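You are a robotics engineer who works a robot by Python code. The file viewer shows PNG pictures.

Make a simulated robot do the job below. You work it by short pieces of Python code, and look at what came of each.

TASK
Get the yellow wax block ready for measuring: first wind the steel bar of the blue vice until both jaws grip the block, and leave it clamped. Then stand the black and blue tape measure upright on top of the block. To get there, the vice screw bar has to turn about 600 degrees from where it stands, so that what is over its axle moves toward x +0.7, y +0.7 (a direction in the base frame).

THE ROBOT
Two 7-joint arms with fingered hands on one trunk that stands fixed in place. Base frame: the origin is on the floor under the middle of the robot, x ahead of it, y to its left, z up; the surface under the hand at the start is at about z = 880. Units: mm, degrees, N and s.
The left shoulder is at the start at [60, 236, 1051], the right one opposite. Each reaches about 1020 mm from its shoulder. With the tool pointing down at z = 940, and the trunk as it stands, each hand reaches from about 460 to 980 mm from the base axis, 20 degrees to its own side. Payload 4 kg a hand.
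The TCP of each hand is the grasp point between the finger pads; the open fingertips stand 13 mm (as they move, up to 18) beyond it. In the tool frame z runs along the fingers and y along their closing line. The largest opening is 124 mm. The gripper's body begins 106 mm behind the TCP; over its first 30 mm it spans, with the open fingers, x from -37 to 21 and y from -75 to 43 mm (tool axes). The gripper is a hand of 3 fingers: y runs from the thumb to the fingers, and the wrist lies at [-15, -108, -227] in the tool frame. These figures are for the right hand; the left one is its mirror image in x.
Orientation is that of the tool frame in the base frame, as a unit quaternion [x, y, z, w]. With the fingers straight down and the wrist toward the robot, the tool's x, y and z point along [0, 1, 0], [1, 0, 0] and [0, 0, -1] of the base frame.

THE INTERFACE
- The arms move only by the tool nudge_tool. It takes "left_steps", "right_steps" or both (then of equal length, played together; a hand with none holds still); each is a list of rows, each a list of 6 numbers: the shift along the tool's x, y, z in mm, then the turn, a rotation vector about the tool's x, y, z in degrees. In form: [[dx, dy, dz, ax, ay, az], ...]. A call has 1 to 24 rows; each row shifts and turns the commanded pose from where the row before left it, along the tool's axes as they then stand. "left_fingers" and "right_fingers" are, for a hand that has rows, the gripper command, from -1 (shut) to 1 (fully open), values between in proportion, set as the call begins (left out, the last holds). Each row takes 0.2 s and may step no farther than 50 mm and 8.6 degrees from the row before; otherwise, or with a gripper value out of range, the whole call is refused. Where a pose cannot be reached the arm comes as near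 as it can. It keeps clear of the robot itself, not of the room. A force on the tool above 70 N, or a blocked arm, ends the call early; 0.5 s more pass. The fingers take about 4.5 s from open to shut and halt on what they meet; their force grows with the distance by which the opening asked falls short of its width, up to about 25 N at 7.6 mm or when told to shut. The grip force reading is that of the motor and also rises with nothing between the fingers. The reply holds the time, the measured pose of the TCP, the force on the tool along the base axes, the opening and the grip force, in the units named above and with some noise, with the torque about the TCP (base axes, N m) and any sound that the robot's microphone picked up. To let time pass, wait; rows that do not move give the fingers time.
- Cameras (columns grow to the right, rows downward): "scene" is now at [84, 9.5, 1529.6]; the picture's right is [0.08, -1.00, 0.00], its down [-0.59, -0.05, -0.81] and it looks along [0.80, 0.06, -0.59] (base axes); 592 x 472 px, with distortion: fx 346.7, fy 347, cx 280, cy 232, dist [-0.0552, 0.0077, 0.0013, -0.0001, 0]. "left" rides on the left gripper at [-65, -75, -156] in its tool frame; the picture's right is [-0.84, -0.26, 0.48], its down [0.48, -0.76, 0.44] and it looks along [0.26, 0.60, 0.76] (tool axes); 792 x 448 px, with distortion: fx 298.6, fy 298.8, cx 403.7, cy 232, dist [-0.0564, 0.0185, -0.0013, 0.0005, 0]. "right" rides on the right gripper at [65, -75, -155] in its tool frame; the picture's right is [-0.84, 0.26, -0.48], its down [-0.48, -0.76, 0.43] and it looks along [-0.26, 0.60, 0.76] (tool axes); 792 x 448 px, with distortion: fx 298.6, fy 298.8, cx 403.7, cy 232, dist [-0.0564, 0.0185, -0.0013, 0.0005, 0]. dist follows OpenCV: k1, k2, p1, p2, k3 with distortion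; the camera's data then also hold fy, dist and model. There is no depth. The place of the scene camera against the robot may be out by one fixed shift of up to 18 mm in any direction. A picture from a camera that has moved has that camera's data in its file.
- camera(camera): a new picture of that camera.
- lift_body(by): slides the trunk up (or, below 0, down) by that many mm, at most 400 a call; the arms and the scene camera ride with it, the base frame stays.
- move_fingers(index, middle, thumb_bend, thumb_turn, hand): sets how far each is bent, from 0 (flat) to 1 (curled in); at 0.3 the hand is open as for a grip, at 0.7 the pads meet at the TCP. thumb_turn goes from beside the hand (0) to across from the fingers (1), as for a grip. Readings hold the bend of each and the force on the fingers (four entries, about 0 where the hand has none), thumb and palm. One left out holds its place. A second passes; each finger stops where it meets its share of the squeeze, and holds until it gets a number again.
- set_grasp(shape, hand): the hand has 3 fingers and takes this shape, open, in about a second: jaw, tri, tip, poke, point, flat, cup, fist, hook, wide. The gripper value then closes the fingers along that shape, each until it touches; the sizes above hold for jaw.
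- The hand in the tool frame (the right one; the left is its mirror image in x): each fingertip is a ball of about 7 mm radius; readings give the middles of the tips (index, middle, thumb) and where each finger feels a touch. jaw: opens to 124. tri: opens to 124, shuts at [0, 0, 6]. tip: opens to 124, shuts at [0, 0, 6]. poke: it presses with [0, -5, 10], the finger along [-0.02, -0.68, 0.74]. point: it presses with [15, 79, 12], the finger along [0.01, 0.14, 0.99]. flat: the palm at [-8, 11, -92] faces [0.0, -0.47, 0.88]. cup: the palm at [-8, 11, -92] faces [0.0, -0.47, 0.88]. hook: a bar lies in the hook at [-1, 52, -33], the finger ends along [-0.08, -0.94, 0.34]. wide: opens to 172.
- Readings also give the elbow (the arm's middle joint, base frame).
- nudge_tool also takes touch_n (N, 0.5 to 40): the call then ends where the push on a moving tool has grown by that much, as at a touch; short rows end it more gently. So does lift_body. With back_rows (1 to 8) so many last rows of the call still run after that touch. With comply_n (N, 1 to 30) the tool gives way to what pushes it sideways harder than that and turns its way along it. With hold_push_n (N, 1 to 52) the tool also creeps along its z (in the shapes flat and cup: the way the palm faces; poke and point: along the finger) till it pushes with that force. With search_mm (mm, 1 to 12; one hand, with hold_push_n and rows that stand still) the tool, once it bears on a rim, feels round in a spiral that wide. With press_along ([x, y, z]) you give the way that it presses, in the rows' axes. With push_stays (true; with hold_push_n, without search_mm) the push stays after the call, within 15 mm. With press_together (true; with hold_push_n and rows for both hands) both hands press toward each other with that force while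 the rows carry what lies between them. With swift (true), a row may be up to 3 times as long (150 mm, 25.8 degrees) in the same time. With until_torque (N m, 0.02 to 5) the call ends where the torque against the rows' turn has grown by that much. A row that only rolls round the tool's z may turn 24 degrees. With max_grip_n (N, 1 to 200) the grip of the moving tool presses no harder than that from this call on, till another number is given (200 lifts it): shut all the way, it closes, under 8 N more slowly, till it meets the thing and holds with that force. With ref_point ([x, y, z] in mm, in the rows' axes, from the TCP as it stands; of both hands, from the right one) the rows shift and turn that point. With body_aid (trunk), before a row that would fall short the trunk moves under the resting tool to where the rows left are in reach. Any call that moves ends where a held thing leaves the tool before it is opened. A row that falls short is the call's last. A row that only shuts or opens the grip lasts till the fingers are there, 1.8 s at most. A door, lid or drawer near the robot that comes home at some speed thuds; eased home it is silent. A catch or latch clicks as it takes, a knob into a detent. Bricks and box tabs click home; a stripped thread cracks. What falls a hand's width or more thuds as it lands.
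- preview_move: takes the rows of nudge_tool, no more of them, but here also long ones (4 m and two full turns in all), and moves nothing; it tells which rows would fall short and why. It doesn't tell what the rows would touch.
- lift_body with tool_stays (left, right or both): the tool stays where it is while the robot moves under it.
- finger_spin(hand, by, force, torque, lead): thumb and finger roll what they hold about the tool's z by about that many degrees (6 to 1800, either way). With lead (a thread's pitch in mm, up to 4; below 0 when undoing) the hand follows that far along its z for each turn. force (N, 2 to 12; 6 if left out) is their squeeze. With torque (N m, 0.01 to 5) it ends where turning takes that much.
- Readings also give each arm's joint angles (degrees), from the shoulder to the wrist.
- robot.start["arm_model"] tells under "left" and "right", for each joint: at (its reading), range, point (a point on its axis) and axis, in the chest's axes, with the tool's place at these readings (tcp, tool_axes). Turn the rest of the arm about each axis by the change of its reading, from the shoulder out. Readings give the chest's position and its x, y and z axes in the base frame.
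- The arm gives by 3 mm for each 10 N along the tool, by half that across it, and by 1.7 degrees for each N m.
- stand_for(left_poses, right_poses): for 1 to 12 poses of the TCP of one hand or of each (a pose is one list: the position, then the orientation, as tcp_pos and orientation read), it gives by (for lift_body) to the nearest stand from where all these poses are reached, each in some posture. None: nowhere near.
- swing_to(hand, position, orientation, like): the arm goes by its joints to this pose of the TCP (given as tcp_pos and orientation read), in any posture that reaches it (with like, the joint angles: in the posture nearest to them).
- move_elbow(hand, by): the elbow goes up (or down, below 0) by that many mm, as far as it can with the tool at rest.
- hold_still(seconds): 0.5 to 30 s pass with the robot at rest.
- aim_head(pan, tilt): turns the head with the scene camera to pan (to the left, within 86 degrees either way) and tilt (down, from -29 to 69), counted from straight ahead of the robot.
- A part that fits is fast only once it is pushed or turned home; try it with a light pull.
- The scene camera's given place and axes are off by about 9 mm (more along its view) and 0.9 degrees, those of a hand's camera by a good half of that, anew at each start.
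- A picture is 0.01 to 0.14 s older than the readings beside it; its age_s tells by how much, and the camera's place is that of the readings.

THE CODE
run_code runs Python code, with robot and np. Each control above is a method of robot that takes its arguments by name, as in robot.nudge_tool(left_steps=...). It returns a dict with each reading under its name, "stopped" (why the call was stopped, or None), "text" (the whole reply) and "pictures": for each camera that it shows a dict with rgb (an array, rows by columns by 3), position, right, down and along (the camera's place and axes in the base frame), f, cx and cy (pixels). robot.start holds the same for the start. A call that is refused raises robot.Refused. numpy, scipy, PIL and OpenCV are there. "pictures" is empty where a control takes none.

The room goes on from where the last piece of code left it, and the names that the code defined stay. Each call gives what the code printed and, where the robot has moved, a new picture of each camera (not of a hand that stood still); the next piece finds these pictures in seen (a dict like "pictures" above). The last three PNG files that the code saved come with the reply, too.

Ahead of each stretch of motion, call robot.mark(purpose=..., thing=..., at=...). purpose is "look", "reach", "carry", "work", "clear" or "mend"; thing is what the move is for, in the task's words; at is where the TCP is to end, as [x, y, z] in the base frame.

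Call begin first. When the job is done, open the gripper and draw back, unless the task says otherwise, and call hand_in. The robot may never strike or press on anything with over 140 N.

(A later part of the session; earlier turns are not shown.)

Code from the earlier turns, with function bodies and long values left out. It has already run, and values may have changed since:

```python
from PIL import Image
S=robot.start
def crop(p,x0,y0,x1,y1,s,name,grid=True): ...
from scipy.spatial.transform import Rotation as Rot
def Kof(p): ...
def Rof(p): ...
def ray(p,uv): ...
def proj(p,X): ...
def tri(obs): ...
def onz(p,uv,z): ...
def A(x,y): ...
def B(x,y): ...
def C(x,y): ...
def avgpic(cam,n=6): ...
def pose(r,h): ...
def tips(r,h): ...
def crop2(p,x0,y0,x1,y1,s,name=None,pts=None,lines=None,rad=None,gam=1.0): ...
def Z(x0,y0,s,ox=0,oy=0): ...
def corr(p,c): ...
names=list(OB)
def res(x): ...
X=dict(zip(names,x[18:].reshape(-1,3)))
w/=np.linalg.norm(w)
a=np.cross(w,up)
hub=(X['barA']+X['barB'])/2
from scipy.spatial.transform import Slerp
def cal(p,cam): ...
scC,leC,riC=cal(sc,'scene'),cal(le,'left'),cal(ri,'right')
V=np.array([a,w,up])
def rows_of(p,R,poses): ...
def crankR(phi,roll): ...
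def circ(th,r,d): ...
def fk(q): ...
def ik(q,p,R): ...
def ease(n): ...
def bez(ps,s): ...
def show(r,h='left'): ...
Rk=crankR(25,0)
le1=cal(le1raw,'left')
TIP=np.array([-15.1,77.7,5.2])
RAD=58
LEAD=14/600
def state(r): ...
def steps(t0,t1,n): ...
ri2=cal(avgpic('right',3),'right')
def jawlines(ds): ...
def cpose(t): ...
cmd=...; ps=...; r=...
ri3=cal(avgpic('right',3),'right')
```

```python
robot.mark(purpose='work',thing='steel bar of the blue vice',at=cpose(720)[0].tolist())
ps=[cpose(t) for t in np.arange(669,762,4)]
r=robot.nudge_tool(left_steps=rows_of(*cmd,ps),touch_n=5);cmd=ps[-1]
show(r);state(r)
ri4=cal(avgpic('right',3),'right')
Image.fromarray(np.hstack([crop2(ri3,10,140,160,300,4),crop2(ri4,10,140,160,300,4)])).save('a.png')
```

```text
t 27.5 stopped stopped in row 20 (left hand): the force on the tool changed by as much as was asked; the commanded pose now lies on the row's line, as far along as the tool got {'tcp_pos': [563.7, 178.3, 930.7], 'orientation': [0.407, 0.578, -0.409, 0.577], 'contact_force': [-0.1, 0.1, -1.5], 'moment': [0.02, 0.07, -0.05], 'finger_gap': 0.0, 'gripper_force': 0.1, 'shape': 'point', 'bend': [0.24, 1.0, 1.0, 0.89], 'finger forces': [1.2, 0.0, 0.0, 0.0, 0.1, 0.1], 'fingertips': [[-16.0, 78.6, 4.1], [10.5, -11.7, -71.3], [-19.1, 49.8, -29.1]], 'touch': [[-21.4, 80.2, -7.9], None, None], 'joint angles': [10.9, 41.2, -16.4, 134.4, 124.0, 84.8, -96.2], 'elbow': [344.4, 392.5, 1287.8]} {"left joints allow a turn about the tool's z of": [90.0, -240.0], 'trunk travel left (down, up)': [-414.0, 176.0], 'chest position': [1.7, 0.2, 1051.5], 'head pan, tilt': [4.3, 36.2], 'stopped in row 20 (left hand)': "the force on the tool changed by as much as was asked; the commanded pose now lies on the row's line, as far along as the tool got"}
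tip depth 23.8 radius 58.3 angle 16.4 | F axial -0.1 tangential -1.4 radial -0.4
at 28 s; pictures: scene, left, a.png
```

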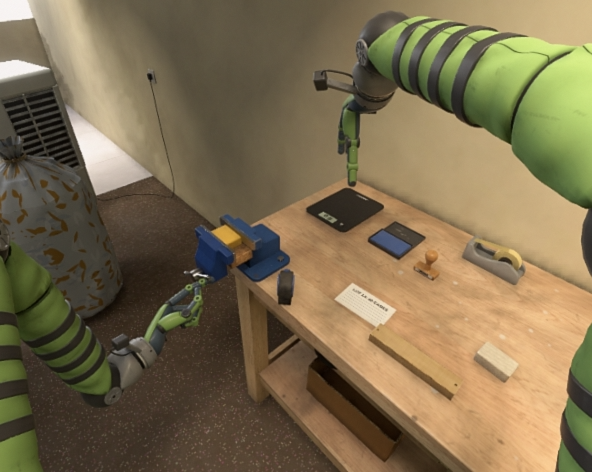

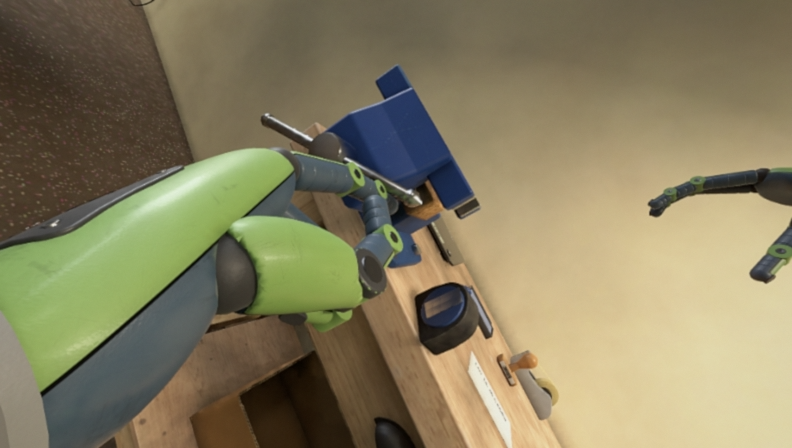

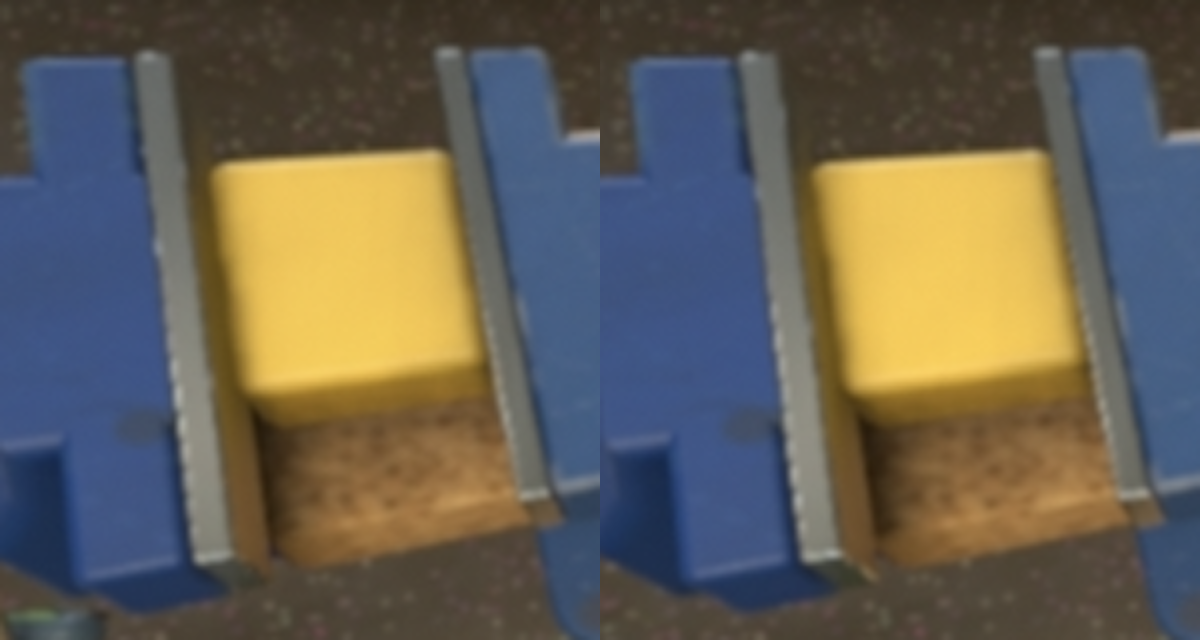

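```python
def ft(r):
    v=V@(tips(r,'left')[0]-hub);th=np.arctan2(v[2],-v[1]);f=V@np.array(r['left_contact_force']);return -(f[1]*np.sin(th)+f[2]*np.cos(th))
le4=cal(avgpic('left',3),'left')
th=736.;cmd=cpose(th)
robot.mark(purpose='work',thing='steel bar of the blue vice',at=cpose(746)[0].tolist())
for d in(6,3,3,3,3):
    ps=[cpose(th+d*k/3) for k in(1,2,3)];th+=d
    r=robot.nudge_tool(left_steps=rows_of(*cmd,ps));cmd=ps[-1]
    print(th,r['stopped'],r['left_finger forces'][0],r['left_fingertips'][0],r.get('left_touch'));state(r)
    if ft(r)>9.5 or r['stopped']: break
show(r)
ri5=cal(avgpic('right',3),'right');le5=cal(avgpic('left',3),'left')
Image.fromarray(np.hstack([crop2(ri4,10,140,160,300,4),crop2(ri5,10,140,160,300,4)])).save('a.png')
bl=[np.array([circ(t,76.3,12.5),hub+a*12.5,circ(t,-76.3,12.5)]) for t in(25,30,35)]
Image.fromarray(np.hstack([crop2(le4,250,60,490,260,3,lines=bl),crop2(le5,250,60,490,260,3,lines=bl)])).save('b.png')
```

```text
742.0 None 6.3 [-13.0, 75.0, 6.1] [[-17.9, 78.3, -7.6], None, None]
tip depth 25.2 radius 60.7 angle 16.5 | F axial 0.7 tangential -6.1 radial 0.1
745.0 None 9.9 [-13.1, 76.0, 5.1] [[-19.6, 77.8, -6.7], None, None]
tip depth 24.8 radius 59.9 angle 18.3 | F axial -2.2 tangential -8.1 radial 0.8
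748.0 None 12.8 [-14.8, 76.2, 5.1] [[-18.4, 77.8, -8.2], None, None]
tip depth 23.6 radius 61.0 angle 20.4 | F axial -1.1 tangential -12.2 radial 1.6
t 30.7 stopped None {'tcp_pos': [564.2, 179.4, 938.3], 'orientation': [0.402, 0.583, -0.415, 0.571], 'contact_force': [-4.9, -3.3, -10.9], 'moment': [-0.31, 0.74, -0.06], 'finger_gap': 117.8, 'gripper_force': 0.0, 'shape': 'point', 'bend': [0.26, 1.0, 1.0, 0.89], 'finger forces': [12.8, 0.1, 0.1, 0.0, 0.0, 0.0], 'fingertips': [[-14.8, 76.2, 5.1], [10.5, -11.7, -71.3], [-19.1, 49.8, -29.1]], 'touch': [[-18.4, 77.8, -8.2], None, None], 'joint angles': [10.4, 39.4, -16.5, 134.8, 123.8, 82.9, -94.3], 'elbow': [335.0, 391.8, 1297.2]} {"left joints allow a turn about the tool's z of": [90.0, -240.0], 'trunk travel left (down, up)': [-414.0, 176.0], 'chest position': [1.8, 0.1, 1051.3], 'head pan, tilt': [4.3, 36.2]}
at 31 s; pictures: scene, left, a.png, b.png
```

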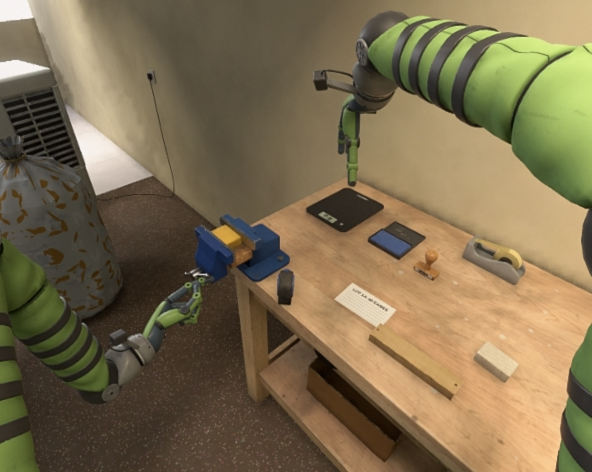

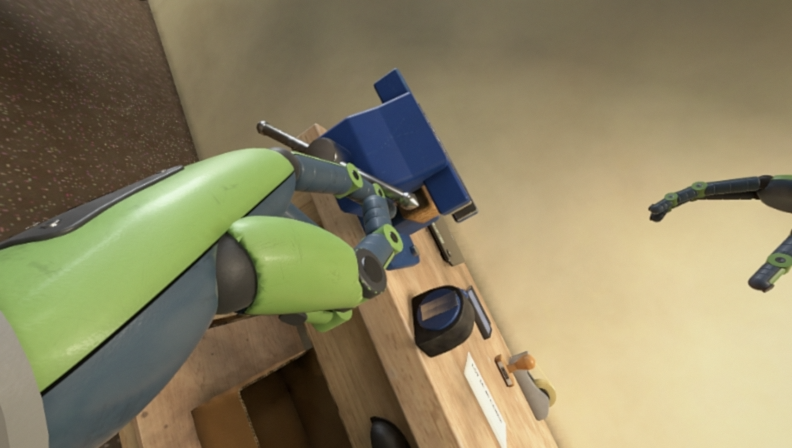

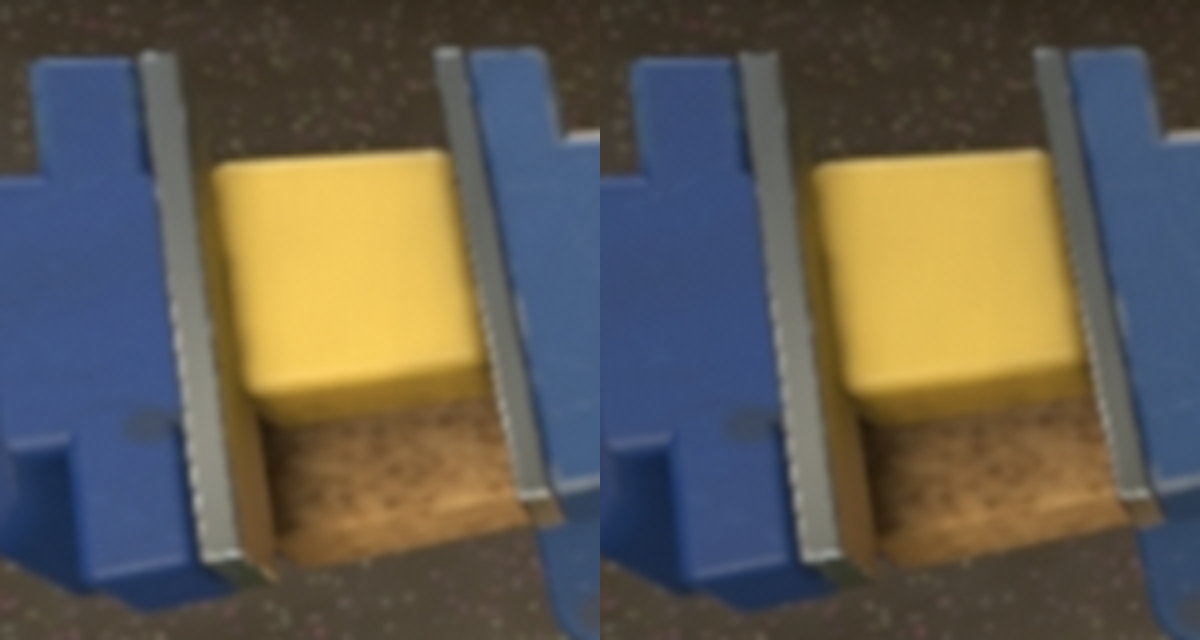

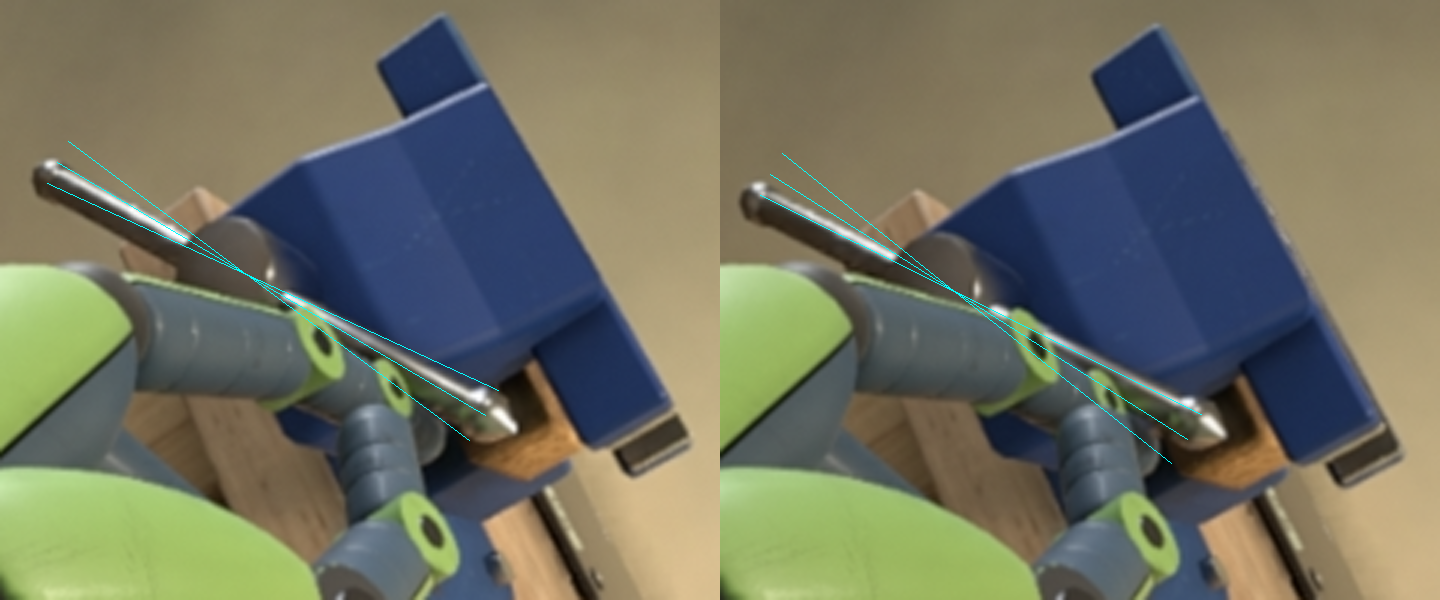

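```python
Lc=Z(430,250,9)
for n,u,v in(('c3',B(760,300),Lc(187,285)),('c1',B(899,403),Lc(277,620)),('c2',B(997,357),Lc(378,724)),('k1',B(797,320),Lc(277,322)),('k2',B(848,347),Lc(318,435)),('k3',B(829,215),Lc(553,187)),('k4',B(882,247),Lc(604,295))):
    print(n,*tri([(leC,u),(le1,v)]),onz(leC,u,883.7))
def tape_lines(c,yaw,L=68,W=30,H=66,Rd=26,R=None):
    if R is None: R=Rot.from_euler('z',yaw,degrees=True).as_matrix()
    t=np.linspace(0,np.pi,16);pr=np.r_[[[L/2,0]],np.c_[L/2*np.cos(t),H/2+H/2*np.sin(t)],[[-L/2,0],[L/2,0]]]
    t=np.linspace(0,2*np.pi,24);di=np.c_[Rd*np.cos(t),H/2+Rd*np.sin(t)]
    return [c+np.c_[q[:,0],np.full(len(q),y),q[:,1]]@R.T for q,y in((pr,W/2),(pr,-W/2),(di,W/2+2),(di,-W/2-2))]
TC=np.array([665.,29.7,883.7]);TY=-3
Ls=tape_lines(TC,TY)
Image.fromarray(np.vstack([np.hstack([crop2(leC,650,55,740,145,6,lines=Ls,gam=.6),crop2(riC,150,305,240,395,6,lines=Ls,gam=.6)]),np.hstack([crop2(le1,435,255,525,345,6,lines=Ls,gam=.6),crop2(scC,262,264,307,309,12,lines=Ls,gam=.6)])])).save('a.png')
```

```text
c3 [701.265  42.008 882.241] [0.333 0.333] [700.477  43.28  883.7  ]
c1 [633.445  45.466 882.094] [0.053 0.053] [632.525  46.56  883.7  ]
c2 [631.071  17.173 883.949] [0.908 0.908] [630.466  16.454 883.7  ]
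k1 [675.947  51.378 896.469] [0.451 0.451] [684.089  41.968 883.7  ]
k2 [655.257  49.577 896.542] [0.41 0.41] [662.847  40.103 883.7  ]
k3 [677.887  48.55  940.225] [0.584 0.584] [719.452   2.893 883.7  ]
k4 [655.728  49.042 940.284] [0.488 0.488] [694.163   3.498 883.7  ]
at 31 s; pictures: a.png
```

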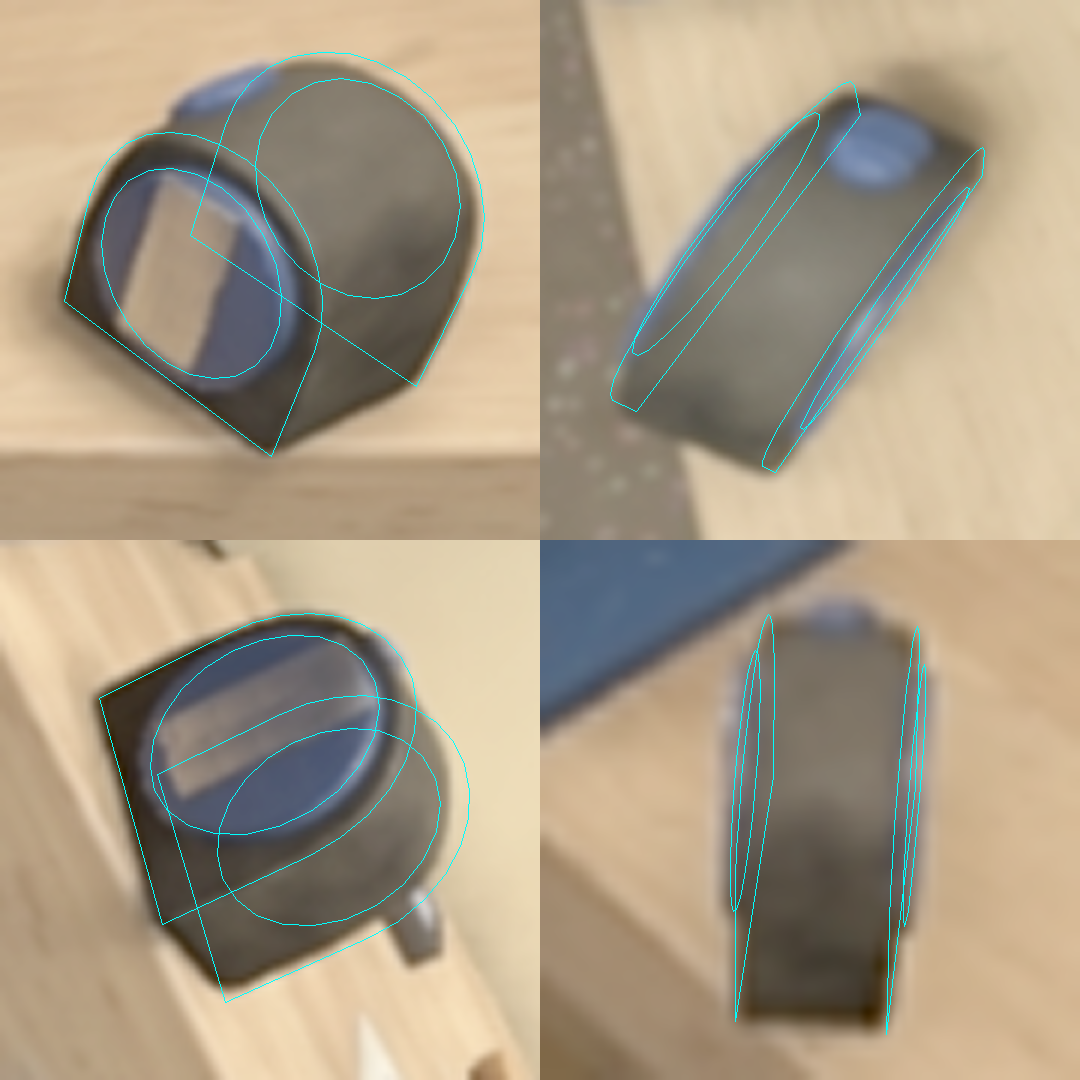

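```python
ps=[(circ(t,RAD,d)-Rk@TIP,Rk) for t,d in((24,24.3),(16,24),(8,21),(4,10),(3,-8),(3,-24),(3,-32))]
robot.mark(purpose='clear',thing='steel bar of the blue vice',at=ps[-1][0].tolist())
r=robot.nudge_tool(left_steps=rows_of(*cmd,ps));cmd=ps[-1]
TC=np.array([665.5,30.5,883.]);TY=-2
def downR(yaw): return Rot.from_euler('z',yaw,degrees=True).as_matrix()@np.diag([1.,-1,-1])
Rg=downR(TY);pg=TC+[0,.5,42]
robot.mark(purpose='reach',thing='black and blue tape measure',at=pg.tolist())
r=robot.set_grasp(shape='jaw',hand='left');show(r)
BOX=[((-1,-83,-50),(25,83,50)),((32,-40,-15),(90,40,76)),((63,-72,45),(168,73,76)),((85,-65,15),(140,45,70)),((137,-42,-46),(245,42,35)),((125,-85,-46),(250,85,-25))]
HP=[((0,-62,2),10),((0,-62,-40),14),((0,-45,-90),25),((8,62,5),10),((-8,62,5),10),((10,75,-40),12),((-10,75,-40),12),((0,30,-100),28),((0,-20,-125),32),((10,-60,-170),42),((15,-108,-227),55),((-65,-75,-156),30)]
def clear(p,R,HP=HP):
    m=1e9
    for q,rad in HP:
        v=V@(p+R@np.array(q,float)-hub)
        for lo,hi in BOX: m=min(m,np.linalg.norm(v-np.clip(v,lo,hi))-rad)
    return m
pre=pg+[0,0,65];sl=Slerp([0,1],Rot.from_matrix([Rk,Rg]))
path=[(bez([cmd[0],cmd[0]+[-15,-70,60],pre+[-40,0,75],pre],s),sl(s).as_matrix()) for s in ease(24)]
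rows=rows_of(*cmd,path);print(np.linalg.norm(np.array(rows)[:,:3],axis=1).max(),np.linalg.norm(np.array(rows)[:,3:],axis=1).max())
print([round(clear(*q)) for q in path],[round(clear(pg+[0,0,z],Rg)) for z in(40,20,0)])
print(robot.preview_move(left_steps=rows)['text'])
BC=np.mean([X[n] for n in names if n.startswith('blk')],0)+a*.5;Rp=downR(np.degrees(np.arctan2(w[1],w[0])));print(BC,V@(BC-hub))
print(robot.preview_move(left_steps=rows_of(*cmd,path[1::2]+[(pg,Rg),(pg+[0,0,150],Rg),(BC+[0,0,80],Rp),(BC+[0,0,42],Rp)]))['text'])
le6=cal(avgpic('left',3),'left');crop2(le6,280,60,520,260,3,'a.png',lines=bl);
```

```text
t 33.4 stopped None {'tcp_pos': [522.8, 216.0, 918.4], 'orientation': [0.409, 0.578, -0.406, 0.578], 'contact_force': [0.0, -0.8, -0.2], 'moment': [-0.02, -0.03, 0.02], 'finger_gap': 107.0, 'gripper_force': 0.0, 'shape': 'jaw', 'bend': [0.3, 0.33, 0.39, 0.98], 'finger forces': [0.0, 0.0, 0.1, 0.0, 0.0, 0.0], 'fingertips': [[-8.4, 68.9, 4.3], [8.6, 64.1, 5.9], [-2.3, -61.0, 4.3]], 'joint angles': [16.1, 41.4, -20.3, 137.0, 116.2, 89.5, -98.3], 'elbow': [334.0, 418.7, 1276.0]} {'trunk travel left (down, up)': [-414.0, 176.0], 'chest position': [1.6, 0.3, 1051.4], 'head pan, tilt': [4.3, 36.2]}
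20.573191924830795 8.307462276884038
[27, 24, 19, 12, 7, 11, -3, 2, 22, 29, 47, 54, 61, 62, 62, 55, 52, 49, 45, 41, 36, 32, 30, 29] [25, 25, 22]
every row is in reach
left fingertips at the last pose, as now bent (base frame): [[655.0, -39.0, 985.0], [672.0, -37.0, 985.0], [666.0, 93.0, 986.0]]
[747.505 183.883 997.57 ] [111.967   9.248  67.604]
every row is in reach
left fingertips at the last pose, as now bent (base frame): [[790.0, 128.0, 1035.0], [800.0, 142.0, 1035.0], [701.0, 227.0, 1036.0]]
at 33 s; pictures: scene, left, a.png
```

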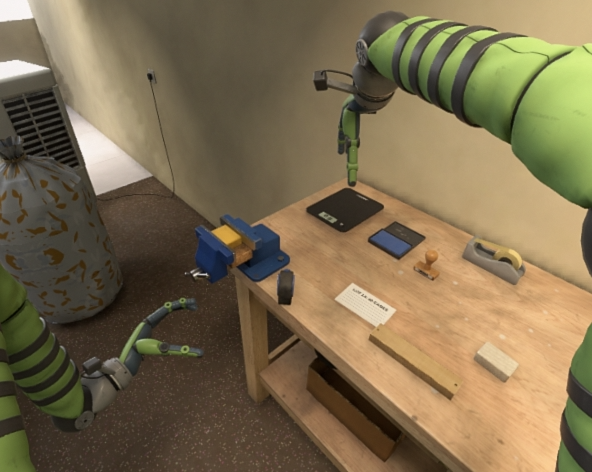

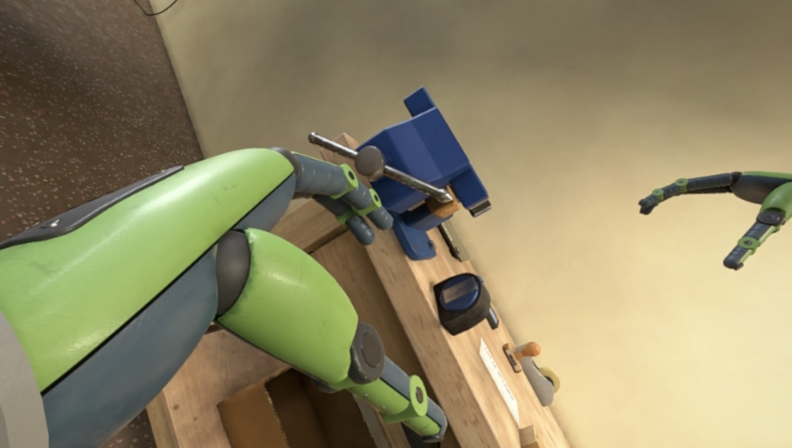

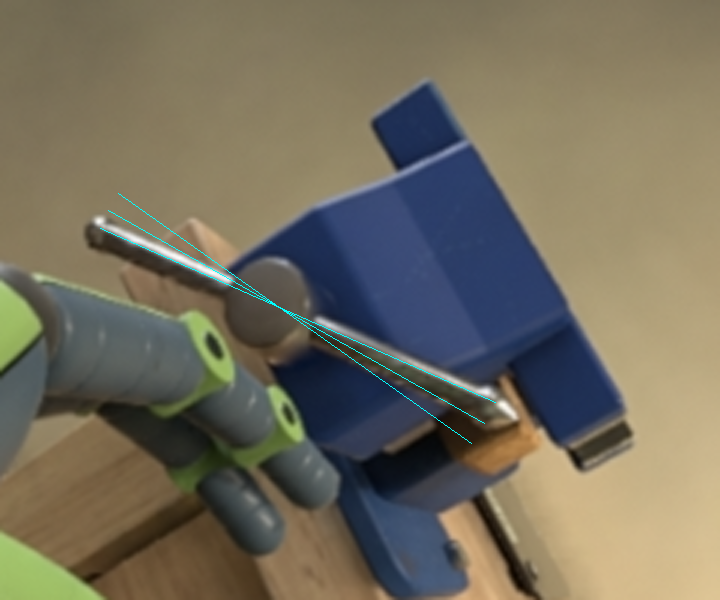

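```python
path=[(bez([cmd[0],cmd[0]+[-75,-100,55],pre+[-45,0,70],pre],s),sl(s).as_matrix()) for s in ease(24)]
rows=rows_of(*cmd,path);cl=[round(clear(*q)) for q in path];print(cl)
pr,Rr=pose(r,'right');RH=[(pr+Rr@(np.array(q)*[-1,1,1]),rad) for q,rad in HP]
def clr(p,R): return min(np.linalg.norm(p+R@np.array(q,float)-c)-rad-r2 for q,rad in HP for c,r2 in RH)
print(min(clr(*q) for q in path),clr(pg+[0,0,150],Rg))
pv=robot.preview_move(left_steps=rows)['text'];assert pv.startswith('every') and min(cl)>=22
r=robot.nudge_tool(left_steps=rows,left_fingers=.2);cmd=path[-1];show(r)
le7=cal(avgpic('left',3),'left');ri7=cal(avgpic('right',3),'right');sc7=cal(avgpic('scene',3),'scene')
Ls=tape_lines(TC,TY,Rd=28)
def around(p,Xc,h,s,**k):
    u,v=proj(p,Xc)[0];H,W=p['rgb'].shape[:2];x0=int(np.clip(u-h,0,W-2*h));y0=int(np.clip(v-h,0,H-2*h));return crop2(p,x0,y0,x0+2*h,y0+2*h,s,**k)
Image.fromarray(np.hstack([around(q,pg+[0,0,20],h,s,lines=Ls,pts=tips(r,'left'),gam=.7) for q,h,s in((le7,100,3),(ri7,100,3),(sc7,50,6))])).save('a.png')
```

```text
[27, 25, 22, 20, 24, 22, 13, 20, 38, 48, 63, 69, 71, 77, 72, 65, 58, 52, 47, 42, 37, 33, 30, 29]
116.98026852986214 64.80725603175034
Traceback (most recent call last):
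  File "code17", line 7, in <module>
    pv=robot.preview_move(left_steps=rows)['text'];assert pv.startswith('every') and min(cl)>=22
                                                          ^^^^^^^^^^^^^^^^^^^^^^^^^^^^^^^^^^^^^^
AssertionError
at 33 s; pictures: scene
```

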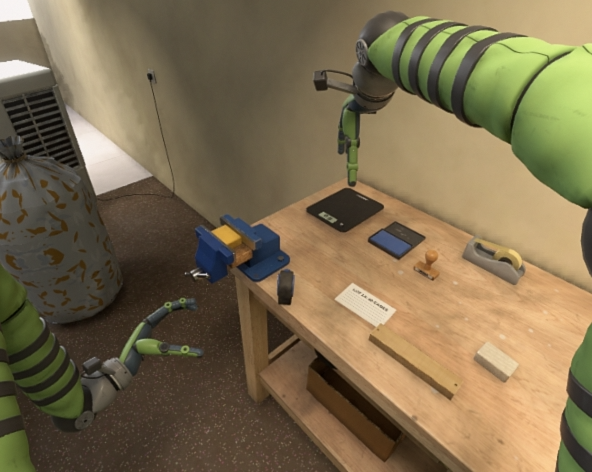

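```python
for c1 in([-100,-80,70],[-110,-70,70],[-125,-70,70]):
    path=[(bez([cmd[0],cmd[0]+c1,pre+[-45,0,70],pre],s),sl(s).as_matrix()) for s in ease(24)]
    rows=rows_of(*cmd,path);cl=[round(clear(*q)) for q in path];print(cl)
    if min(cl)>=22: break
pv=robot.preview_move(left_steps=rows)['text'];print(pv);assert pv.startswith('every') and min(cl)>=22
r=robot.nudge_tool(left_steps=rows,left_fingers=.2);cmd=path[-1];show(r)
le7=cal(avgpic('left',3),'left');ri7=cal(avgpic('right',3),'right');sc7=cal(avgpic('scene',3),'scene')
Ls=tape_lines(TC,TY,Rd=28)
def around(p,Xc,h,s,**k):
    u,v=proj(p,Xc)[0];H,W=p['rgb'].shape[:2];x0=int(np.clip(u-h,0,W-2*h));y0=int(np.clip(v-h,0,H-2*h));return crop2(p,x0,y0,x0+2*h,y0+2*h,s,**k)
Image.fromarray(np.hstack([around(q,pg+[0,0,20],h,s,lines=Ls,pts=tips(r,'left'),gam=.7) for q,h,s in((le7,100,3),(ri7,100,3),(sc7,50,6))])).save('a.png')
```

```text
[28, 27, 26, 26, 30, 33, 24, 26, 43, 60, 70, 79, 76, 79, 74, 67, 59, 53, 47, 42, 37, 33, 30, 29]
every row is in reach
left fingertips at the last pose, as now bent (base frame): [[655.0, -39.0, 985.0], [672.0, -36.0, 985.0], [666.0, 94.0, 986.0]]
t 38.7 stopped None {'tcp_pos': [664.9, 28.6, 989.1], 'orientation': [1.0, -0.015, -0.001, 0.001], 'contact_force': [-0.2, 0.3, -0.5], 'moment': [0.0, 0.01, -0.02], 'finger_gap': 73.8, 'gripper_force': 0.0, 'shape': 'jaw', 'bend': [0.46, 0.46, 0.46, 1.0], 'finger forces': [0.0, 0.0, 0.0, 0.0, 0.0, 0.1], 'fingertips': [[-7.7, 43.6, 5.3], [9.2, 44.1, 4.7], [0.2, -45.1, 4.8]], 'joint angles': [-28.1, 44.1, -24.0, 77.2, 37.5, 64.4, -98.5], 'elbow': [334.2, 204.5, 1340.1]} {"left joints allow a turn about the tool's z of": [70.0, -140.0], 'trunk travel left (down, up)': [-414.0, 176.0], 'chest position': [1.5, 1.7, 1050.4], 'head pan, tilt': [4.3,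 36.2]}
at 39 s; pictures: scene, left, a.png
```

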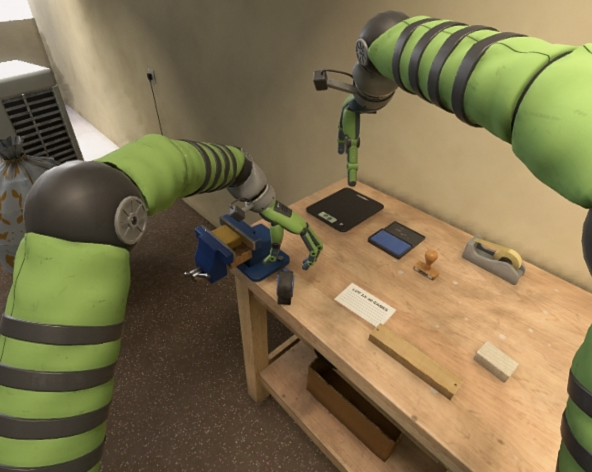

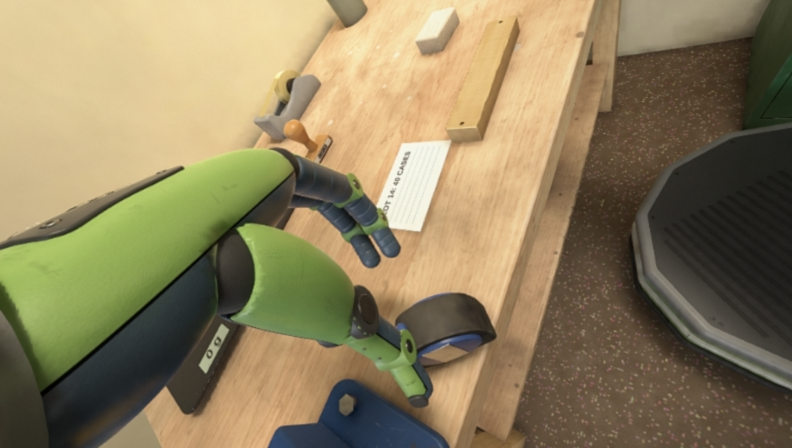

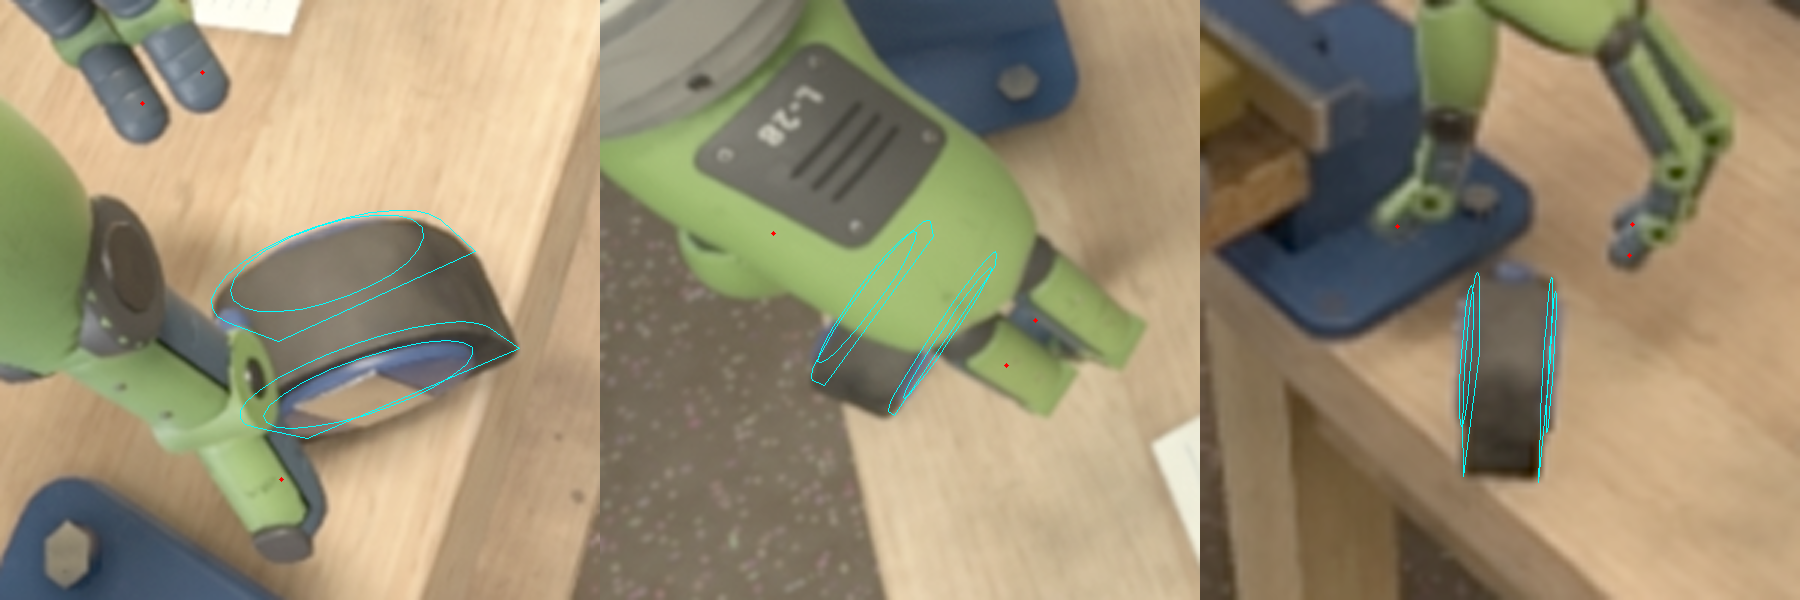

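```python
sc7=cal(avgpic('scene',8),'scene');p7,R7=pose(r,'left')
G=[p7+np.array([[0,y,-60],[0,y,20]])@R7.T for y in(-60,-40,-20,0,20,40)]+[p7+np.array([[0,-60,z],[0,40,z]])@R7.T for z in(-40,-20,0)]
Image.fromarray(np.hstack([crop2(sc7,255,215,330,290,10,gam=.7),crop2(sc7,255,215,330,290,10,lines=G,pts=tips(r,'left'),gam=.7)])).save('a.png')
Image.fromarray(np.hstack([crop2(le7,310,260,470,420,4,gam=.7),crop2(le7,310,260,470,420,4,lines=G,pts=tips(r,'left'),gam=.7)])).save('b.png')
hole=tri([(sc7,(273.9,254.3)),(le7,(409,346))]);print(R7.T@(hole[0]-p7),hole[1])
```

```text
[ -9.43  -30.882 -23.629] [5.655 5.655]
at 39 s; pictures: a.png, b.png
```

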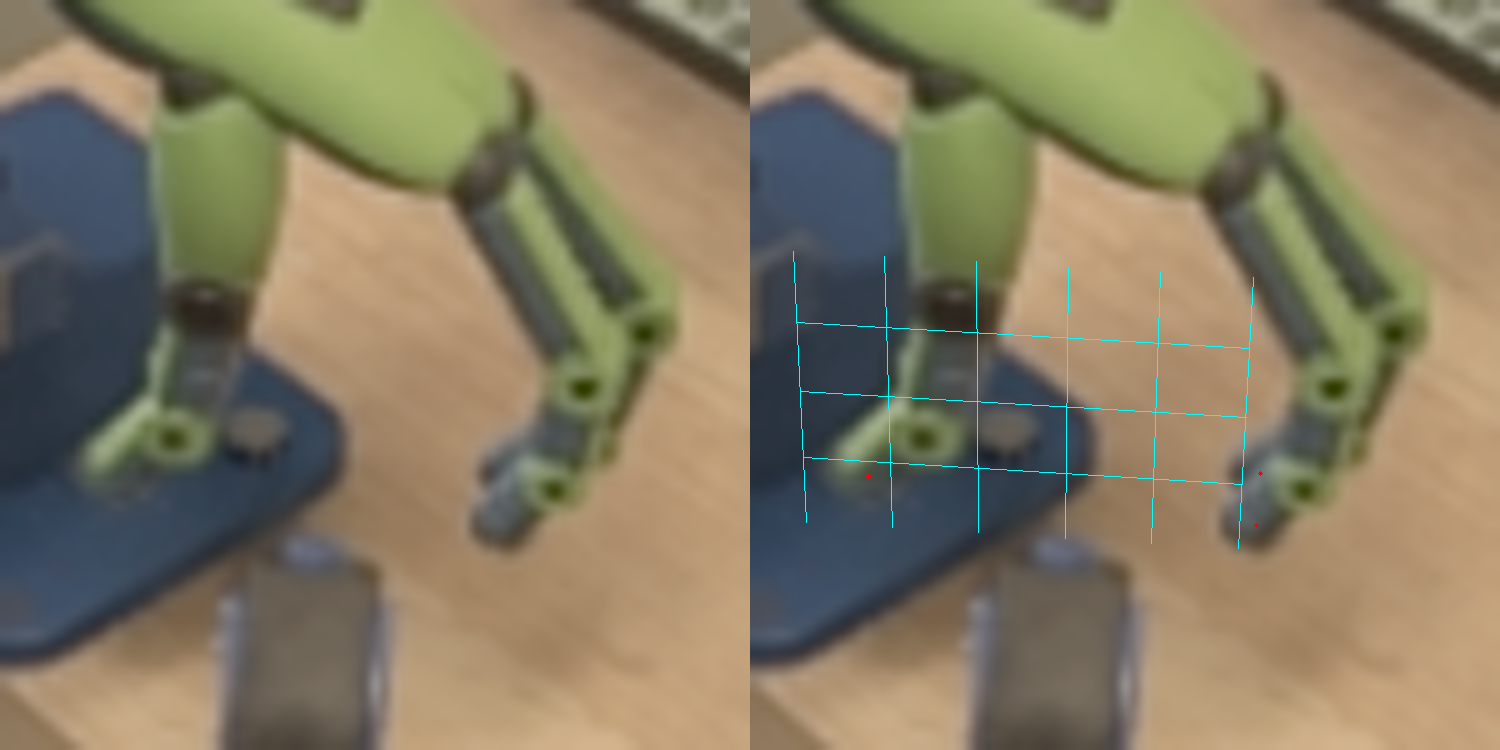

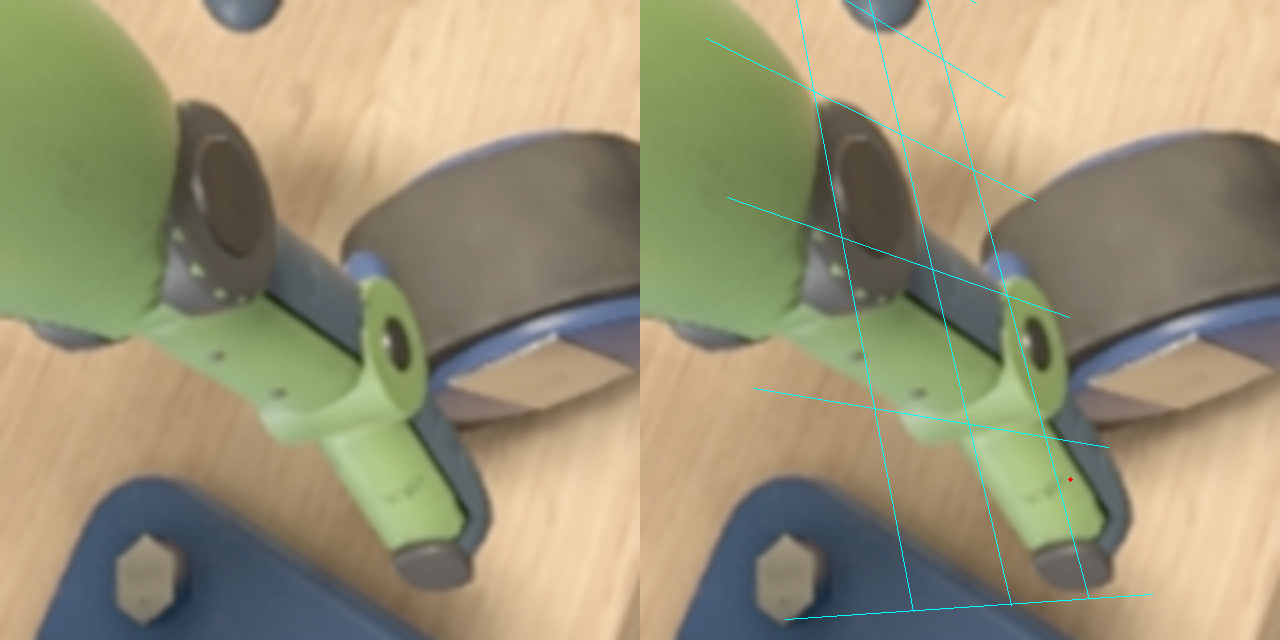

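```python
def intool(pic,rr,uv,xt):
    p,R=pose(rr,'left');o,d=ray(pic,uv);o=R.T@(o-p);d=R.T@d;return o+d*(xt-o[0])/d[0]
r7=r
for xt in(-8,-11):
    print('IP',intool(leC,S,(418.3,412.1),xt),intool(le7,r7,(408.8,345.2),xt))
    print('MCP',intool(leC,S,(366,362),xt-3),intool(le7,r7,(366,308.5),xt-3))
    print('iDIP',intool(leC,S,(375.3,197.7),xt-8),intool(le7,r7,(383.5,219),xt-8))
def tilt(R,t): return R@Rot.from_euler('x',-t,degrees=True).as_matrix()
HP2=[((0,-46,6),10),((0,-33,-15),11),((0,-27,-52),14),((0,-25,-80),20),((0,-28,-110),20),((8,44,5),9),((-8,44,5),9),((0,30,-100),28),((12,-40,-137),36),((15,-60,-163),42),((15,-85,-197),48),((15,-108,-227),55),((-65,-75,-156),30)]
for t in(0,12,18,24):
    Rt=tilt(Rg,t);print(t,Rt.T@[0,0,-1],[round(clear(pg+[0,5,0],Rt,[h])) for h in HP2])
crop2(sc7,205,150,335,290,7,'a.png',gam=.7,lines=[p7+np.array([np.array(q)+rad*(np.cos(t)*np.array([0,1,0])+np.sin(t)*np.array([.55,0,-.83])) for t in np.linspace(0,6.3,30)])@R7.T for q,rad in HP2]);
```

```text
IP [ -8.    -59.153 -17.809] [ -8.    -31.794 -11.848]
MCP [-11.    -42.028 -56.09 ] [-11.    -22.449 -50.875]
iDIP [-16.     72.54  -14.879] [-16.     48.621 -15.049]
IP [-11.    -59.837 -24.061] [-11.    -33.9   -18.468]
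MCP [-14.    -43.576 -60.788] [-14.    -25.114 -55.911]
iDIP [-19.     64.808 -22.166] [-19.     41.938 -22.437]
0 [0. 0. 1.] [27, 45, 47, 43, 47, 87, 98, 77, 35, 44, 68, 91, 73]
12 [ 0.    -0.208  0.978] [27, 40, 40, 31, 29, 89, 99, 62, 15, 24, 46, 64, 48]
18 [ 0.    -0.309  0.951] [28, 37, 37, 26, 20, 89, 100, 55, 4, 14, 32, 47, 37]
24 [ 0.    -0.407  0.914] [29, 35, 36, 21, 11, 90, 100, 47, -8, 2, 16, 27, 30]
at 39 s; pictures: a.png
```

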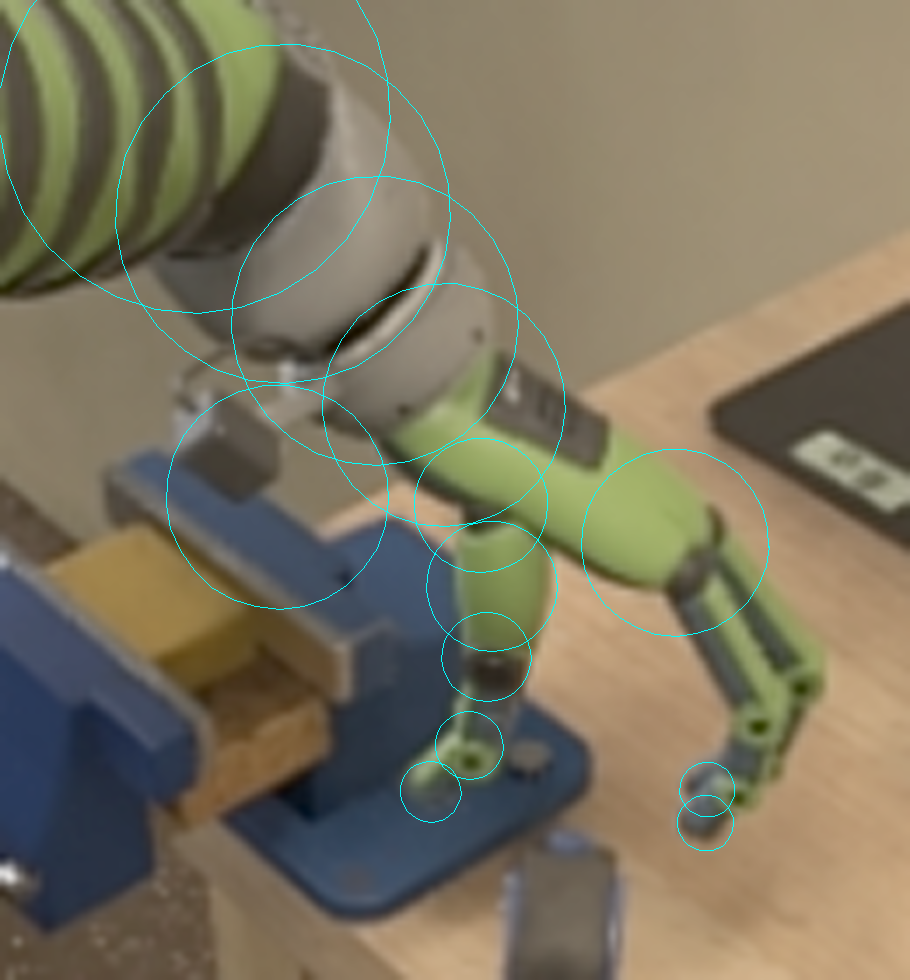

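```python
ty=-Rg[:,1]
Rg2=Rot.from_rotvec(ty*np.radians(-12)).as_matrix()@tilt(Rg,17);pg2=TC+ty*5.5+[0,0,43.5]
sl=Slerp([0,1],Rot.from_matrix([Rg,Rg2]));n=15
path=[(bez([cmd[0],pg2+[0,1,45],pg2+[0,0,20],pg2],s),sl(min(1,s*1.5)).as_matrix()) for s in ease(n)]
rows=rows_of(*cmd,path);cl=[round(clear(*q,HP2)) for q in path];print(cl)
pv=robot.preview_move(left_steps=rows)['text'];assert pv.startswith('every') and min(cl)>=12
robot.mark(purpose='reach',thing='black and blue tape measure',at=pg2.tolist())
r=robot.nudge_tool(left_steps=rows,touch_n=4);cmd=path[-1];show(r);print(tips(r,'left')-TC)
le8=cal(avgpic('left',3),'left');sc8=cal(avgpic('scene',4),'scene')
Image.fromarray(np.hstack([around(q,pg,h,s,lines=Ls,pts=tips(r,'left'),gam=.7) for q,h,s in((le8,100,4),(sc8,50,8))])).save('a.png')
```

```text
[41, 40, 40, 39, 40, 42, 45, 38, 33, 29, 24, 21, 18, 16, 16]
t 42.3 stopped None {'tcp_pos': [665.9, 34.7, 926.5], 'orientation': [0.983, -0.033, 0.099, 0.151], 'contact_force': [1.4, 0.1, 0.0], 'moment': [0.0, -0.01, 0.01], 'finger_gap': 73.8, 'gripper_force': 0.2, 'shape': 'jaw', 'bend': [0.46, 0.46, 0.46, 1.0], 'finger forces': [0.0, 0.0, 0.0, 0.1, 0.1, 0.0], 'fingertips': [[-7.7, 43.6, 5.3], [9.2, 44.1, 4.7], [0.2, -45.1, 4.8]], 'joint angles': [-13.6, 41.8, -12.4, 92.2, 56.8, 53.3, -132.7], 'elbow': [344.6, 272.0, 1326.0]} {"left joints allow a turn about the tool's z of": [130.0, -360.0], 'trunk travel left (down, up)': [-414.0, 176.0], 'chest position': [1.5, 1.9, 1050.2], 'head pan, tilt': [4.3, 36.2]}
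[[-10.286 -38.655  49.629]
 [  6.088 -39.541  53.793]
 [  5.757  45.682  25.96 ]]
at 42 s; pictures: scene, left, a.png
```

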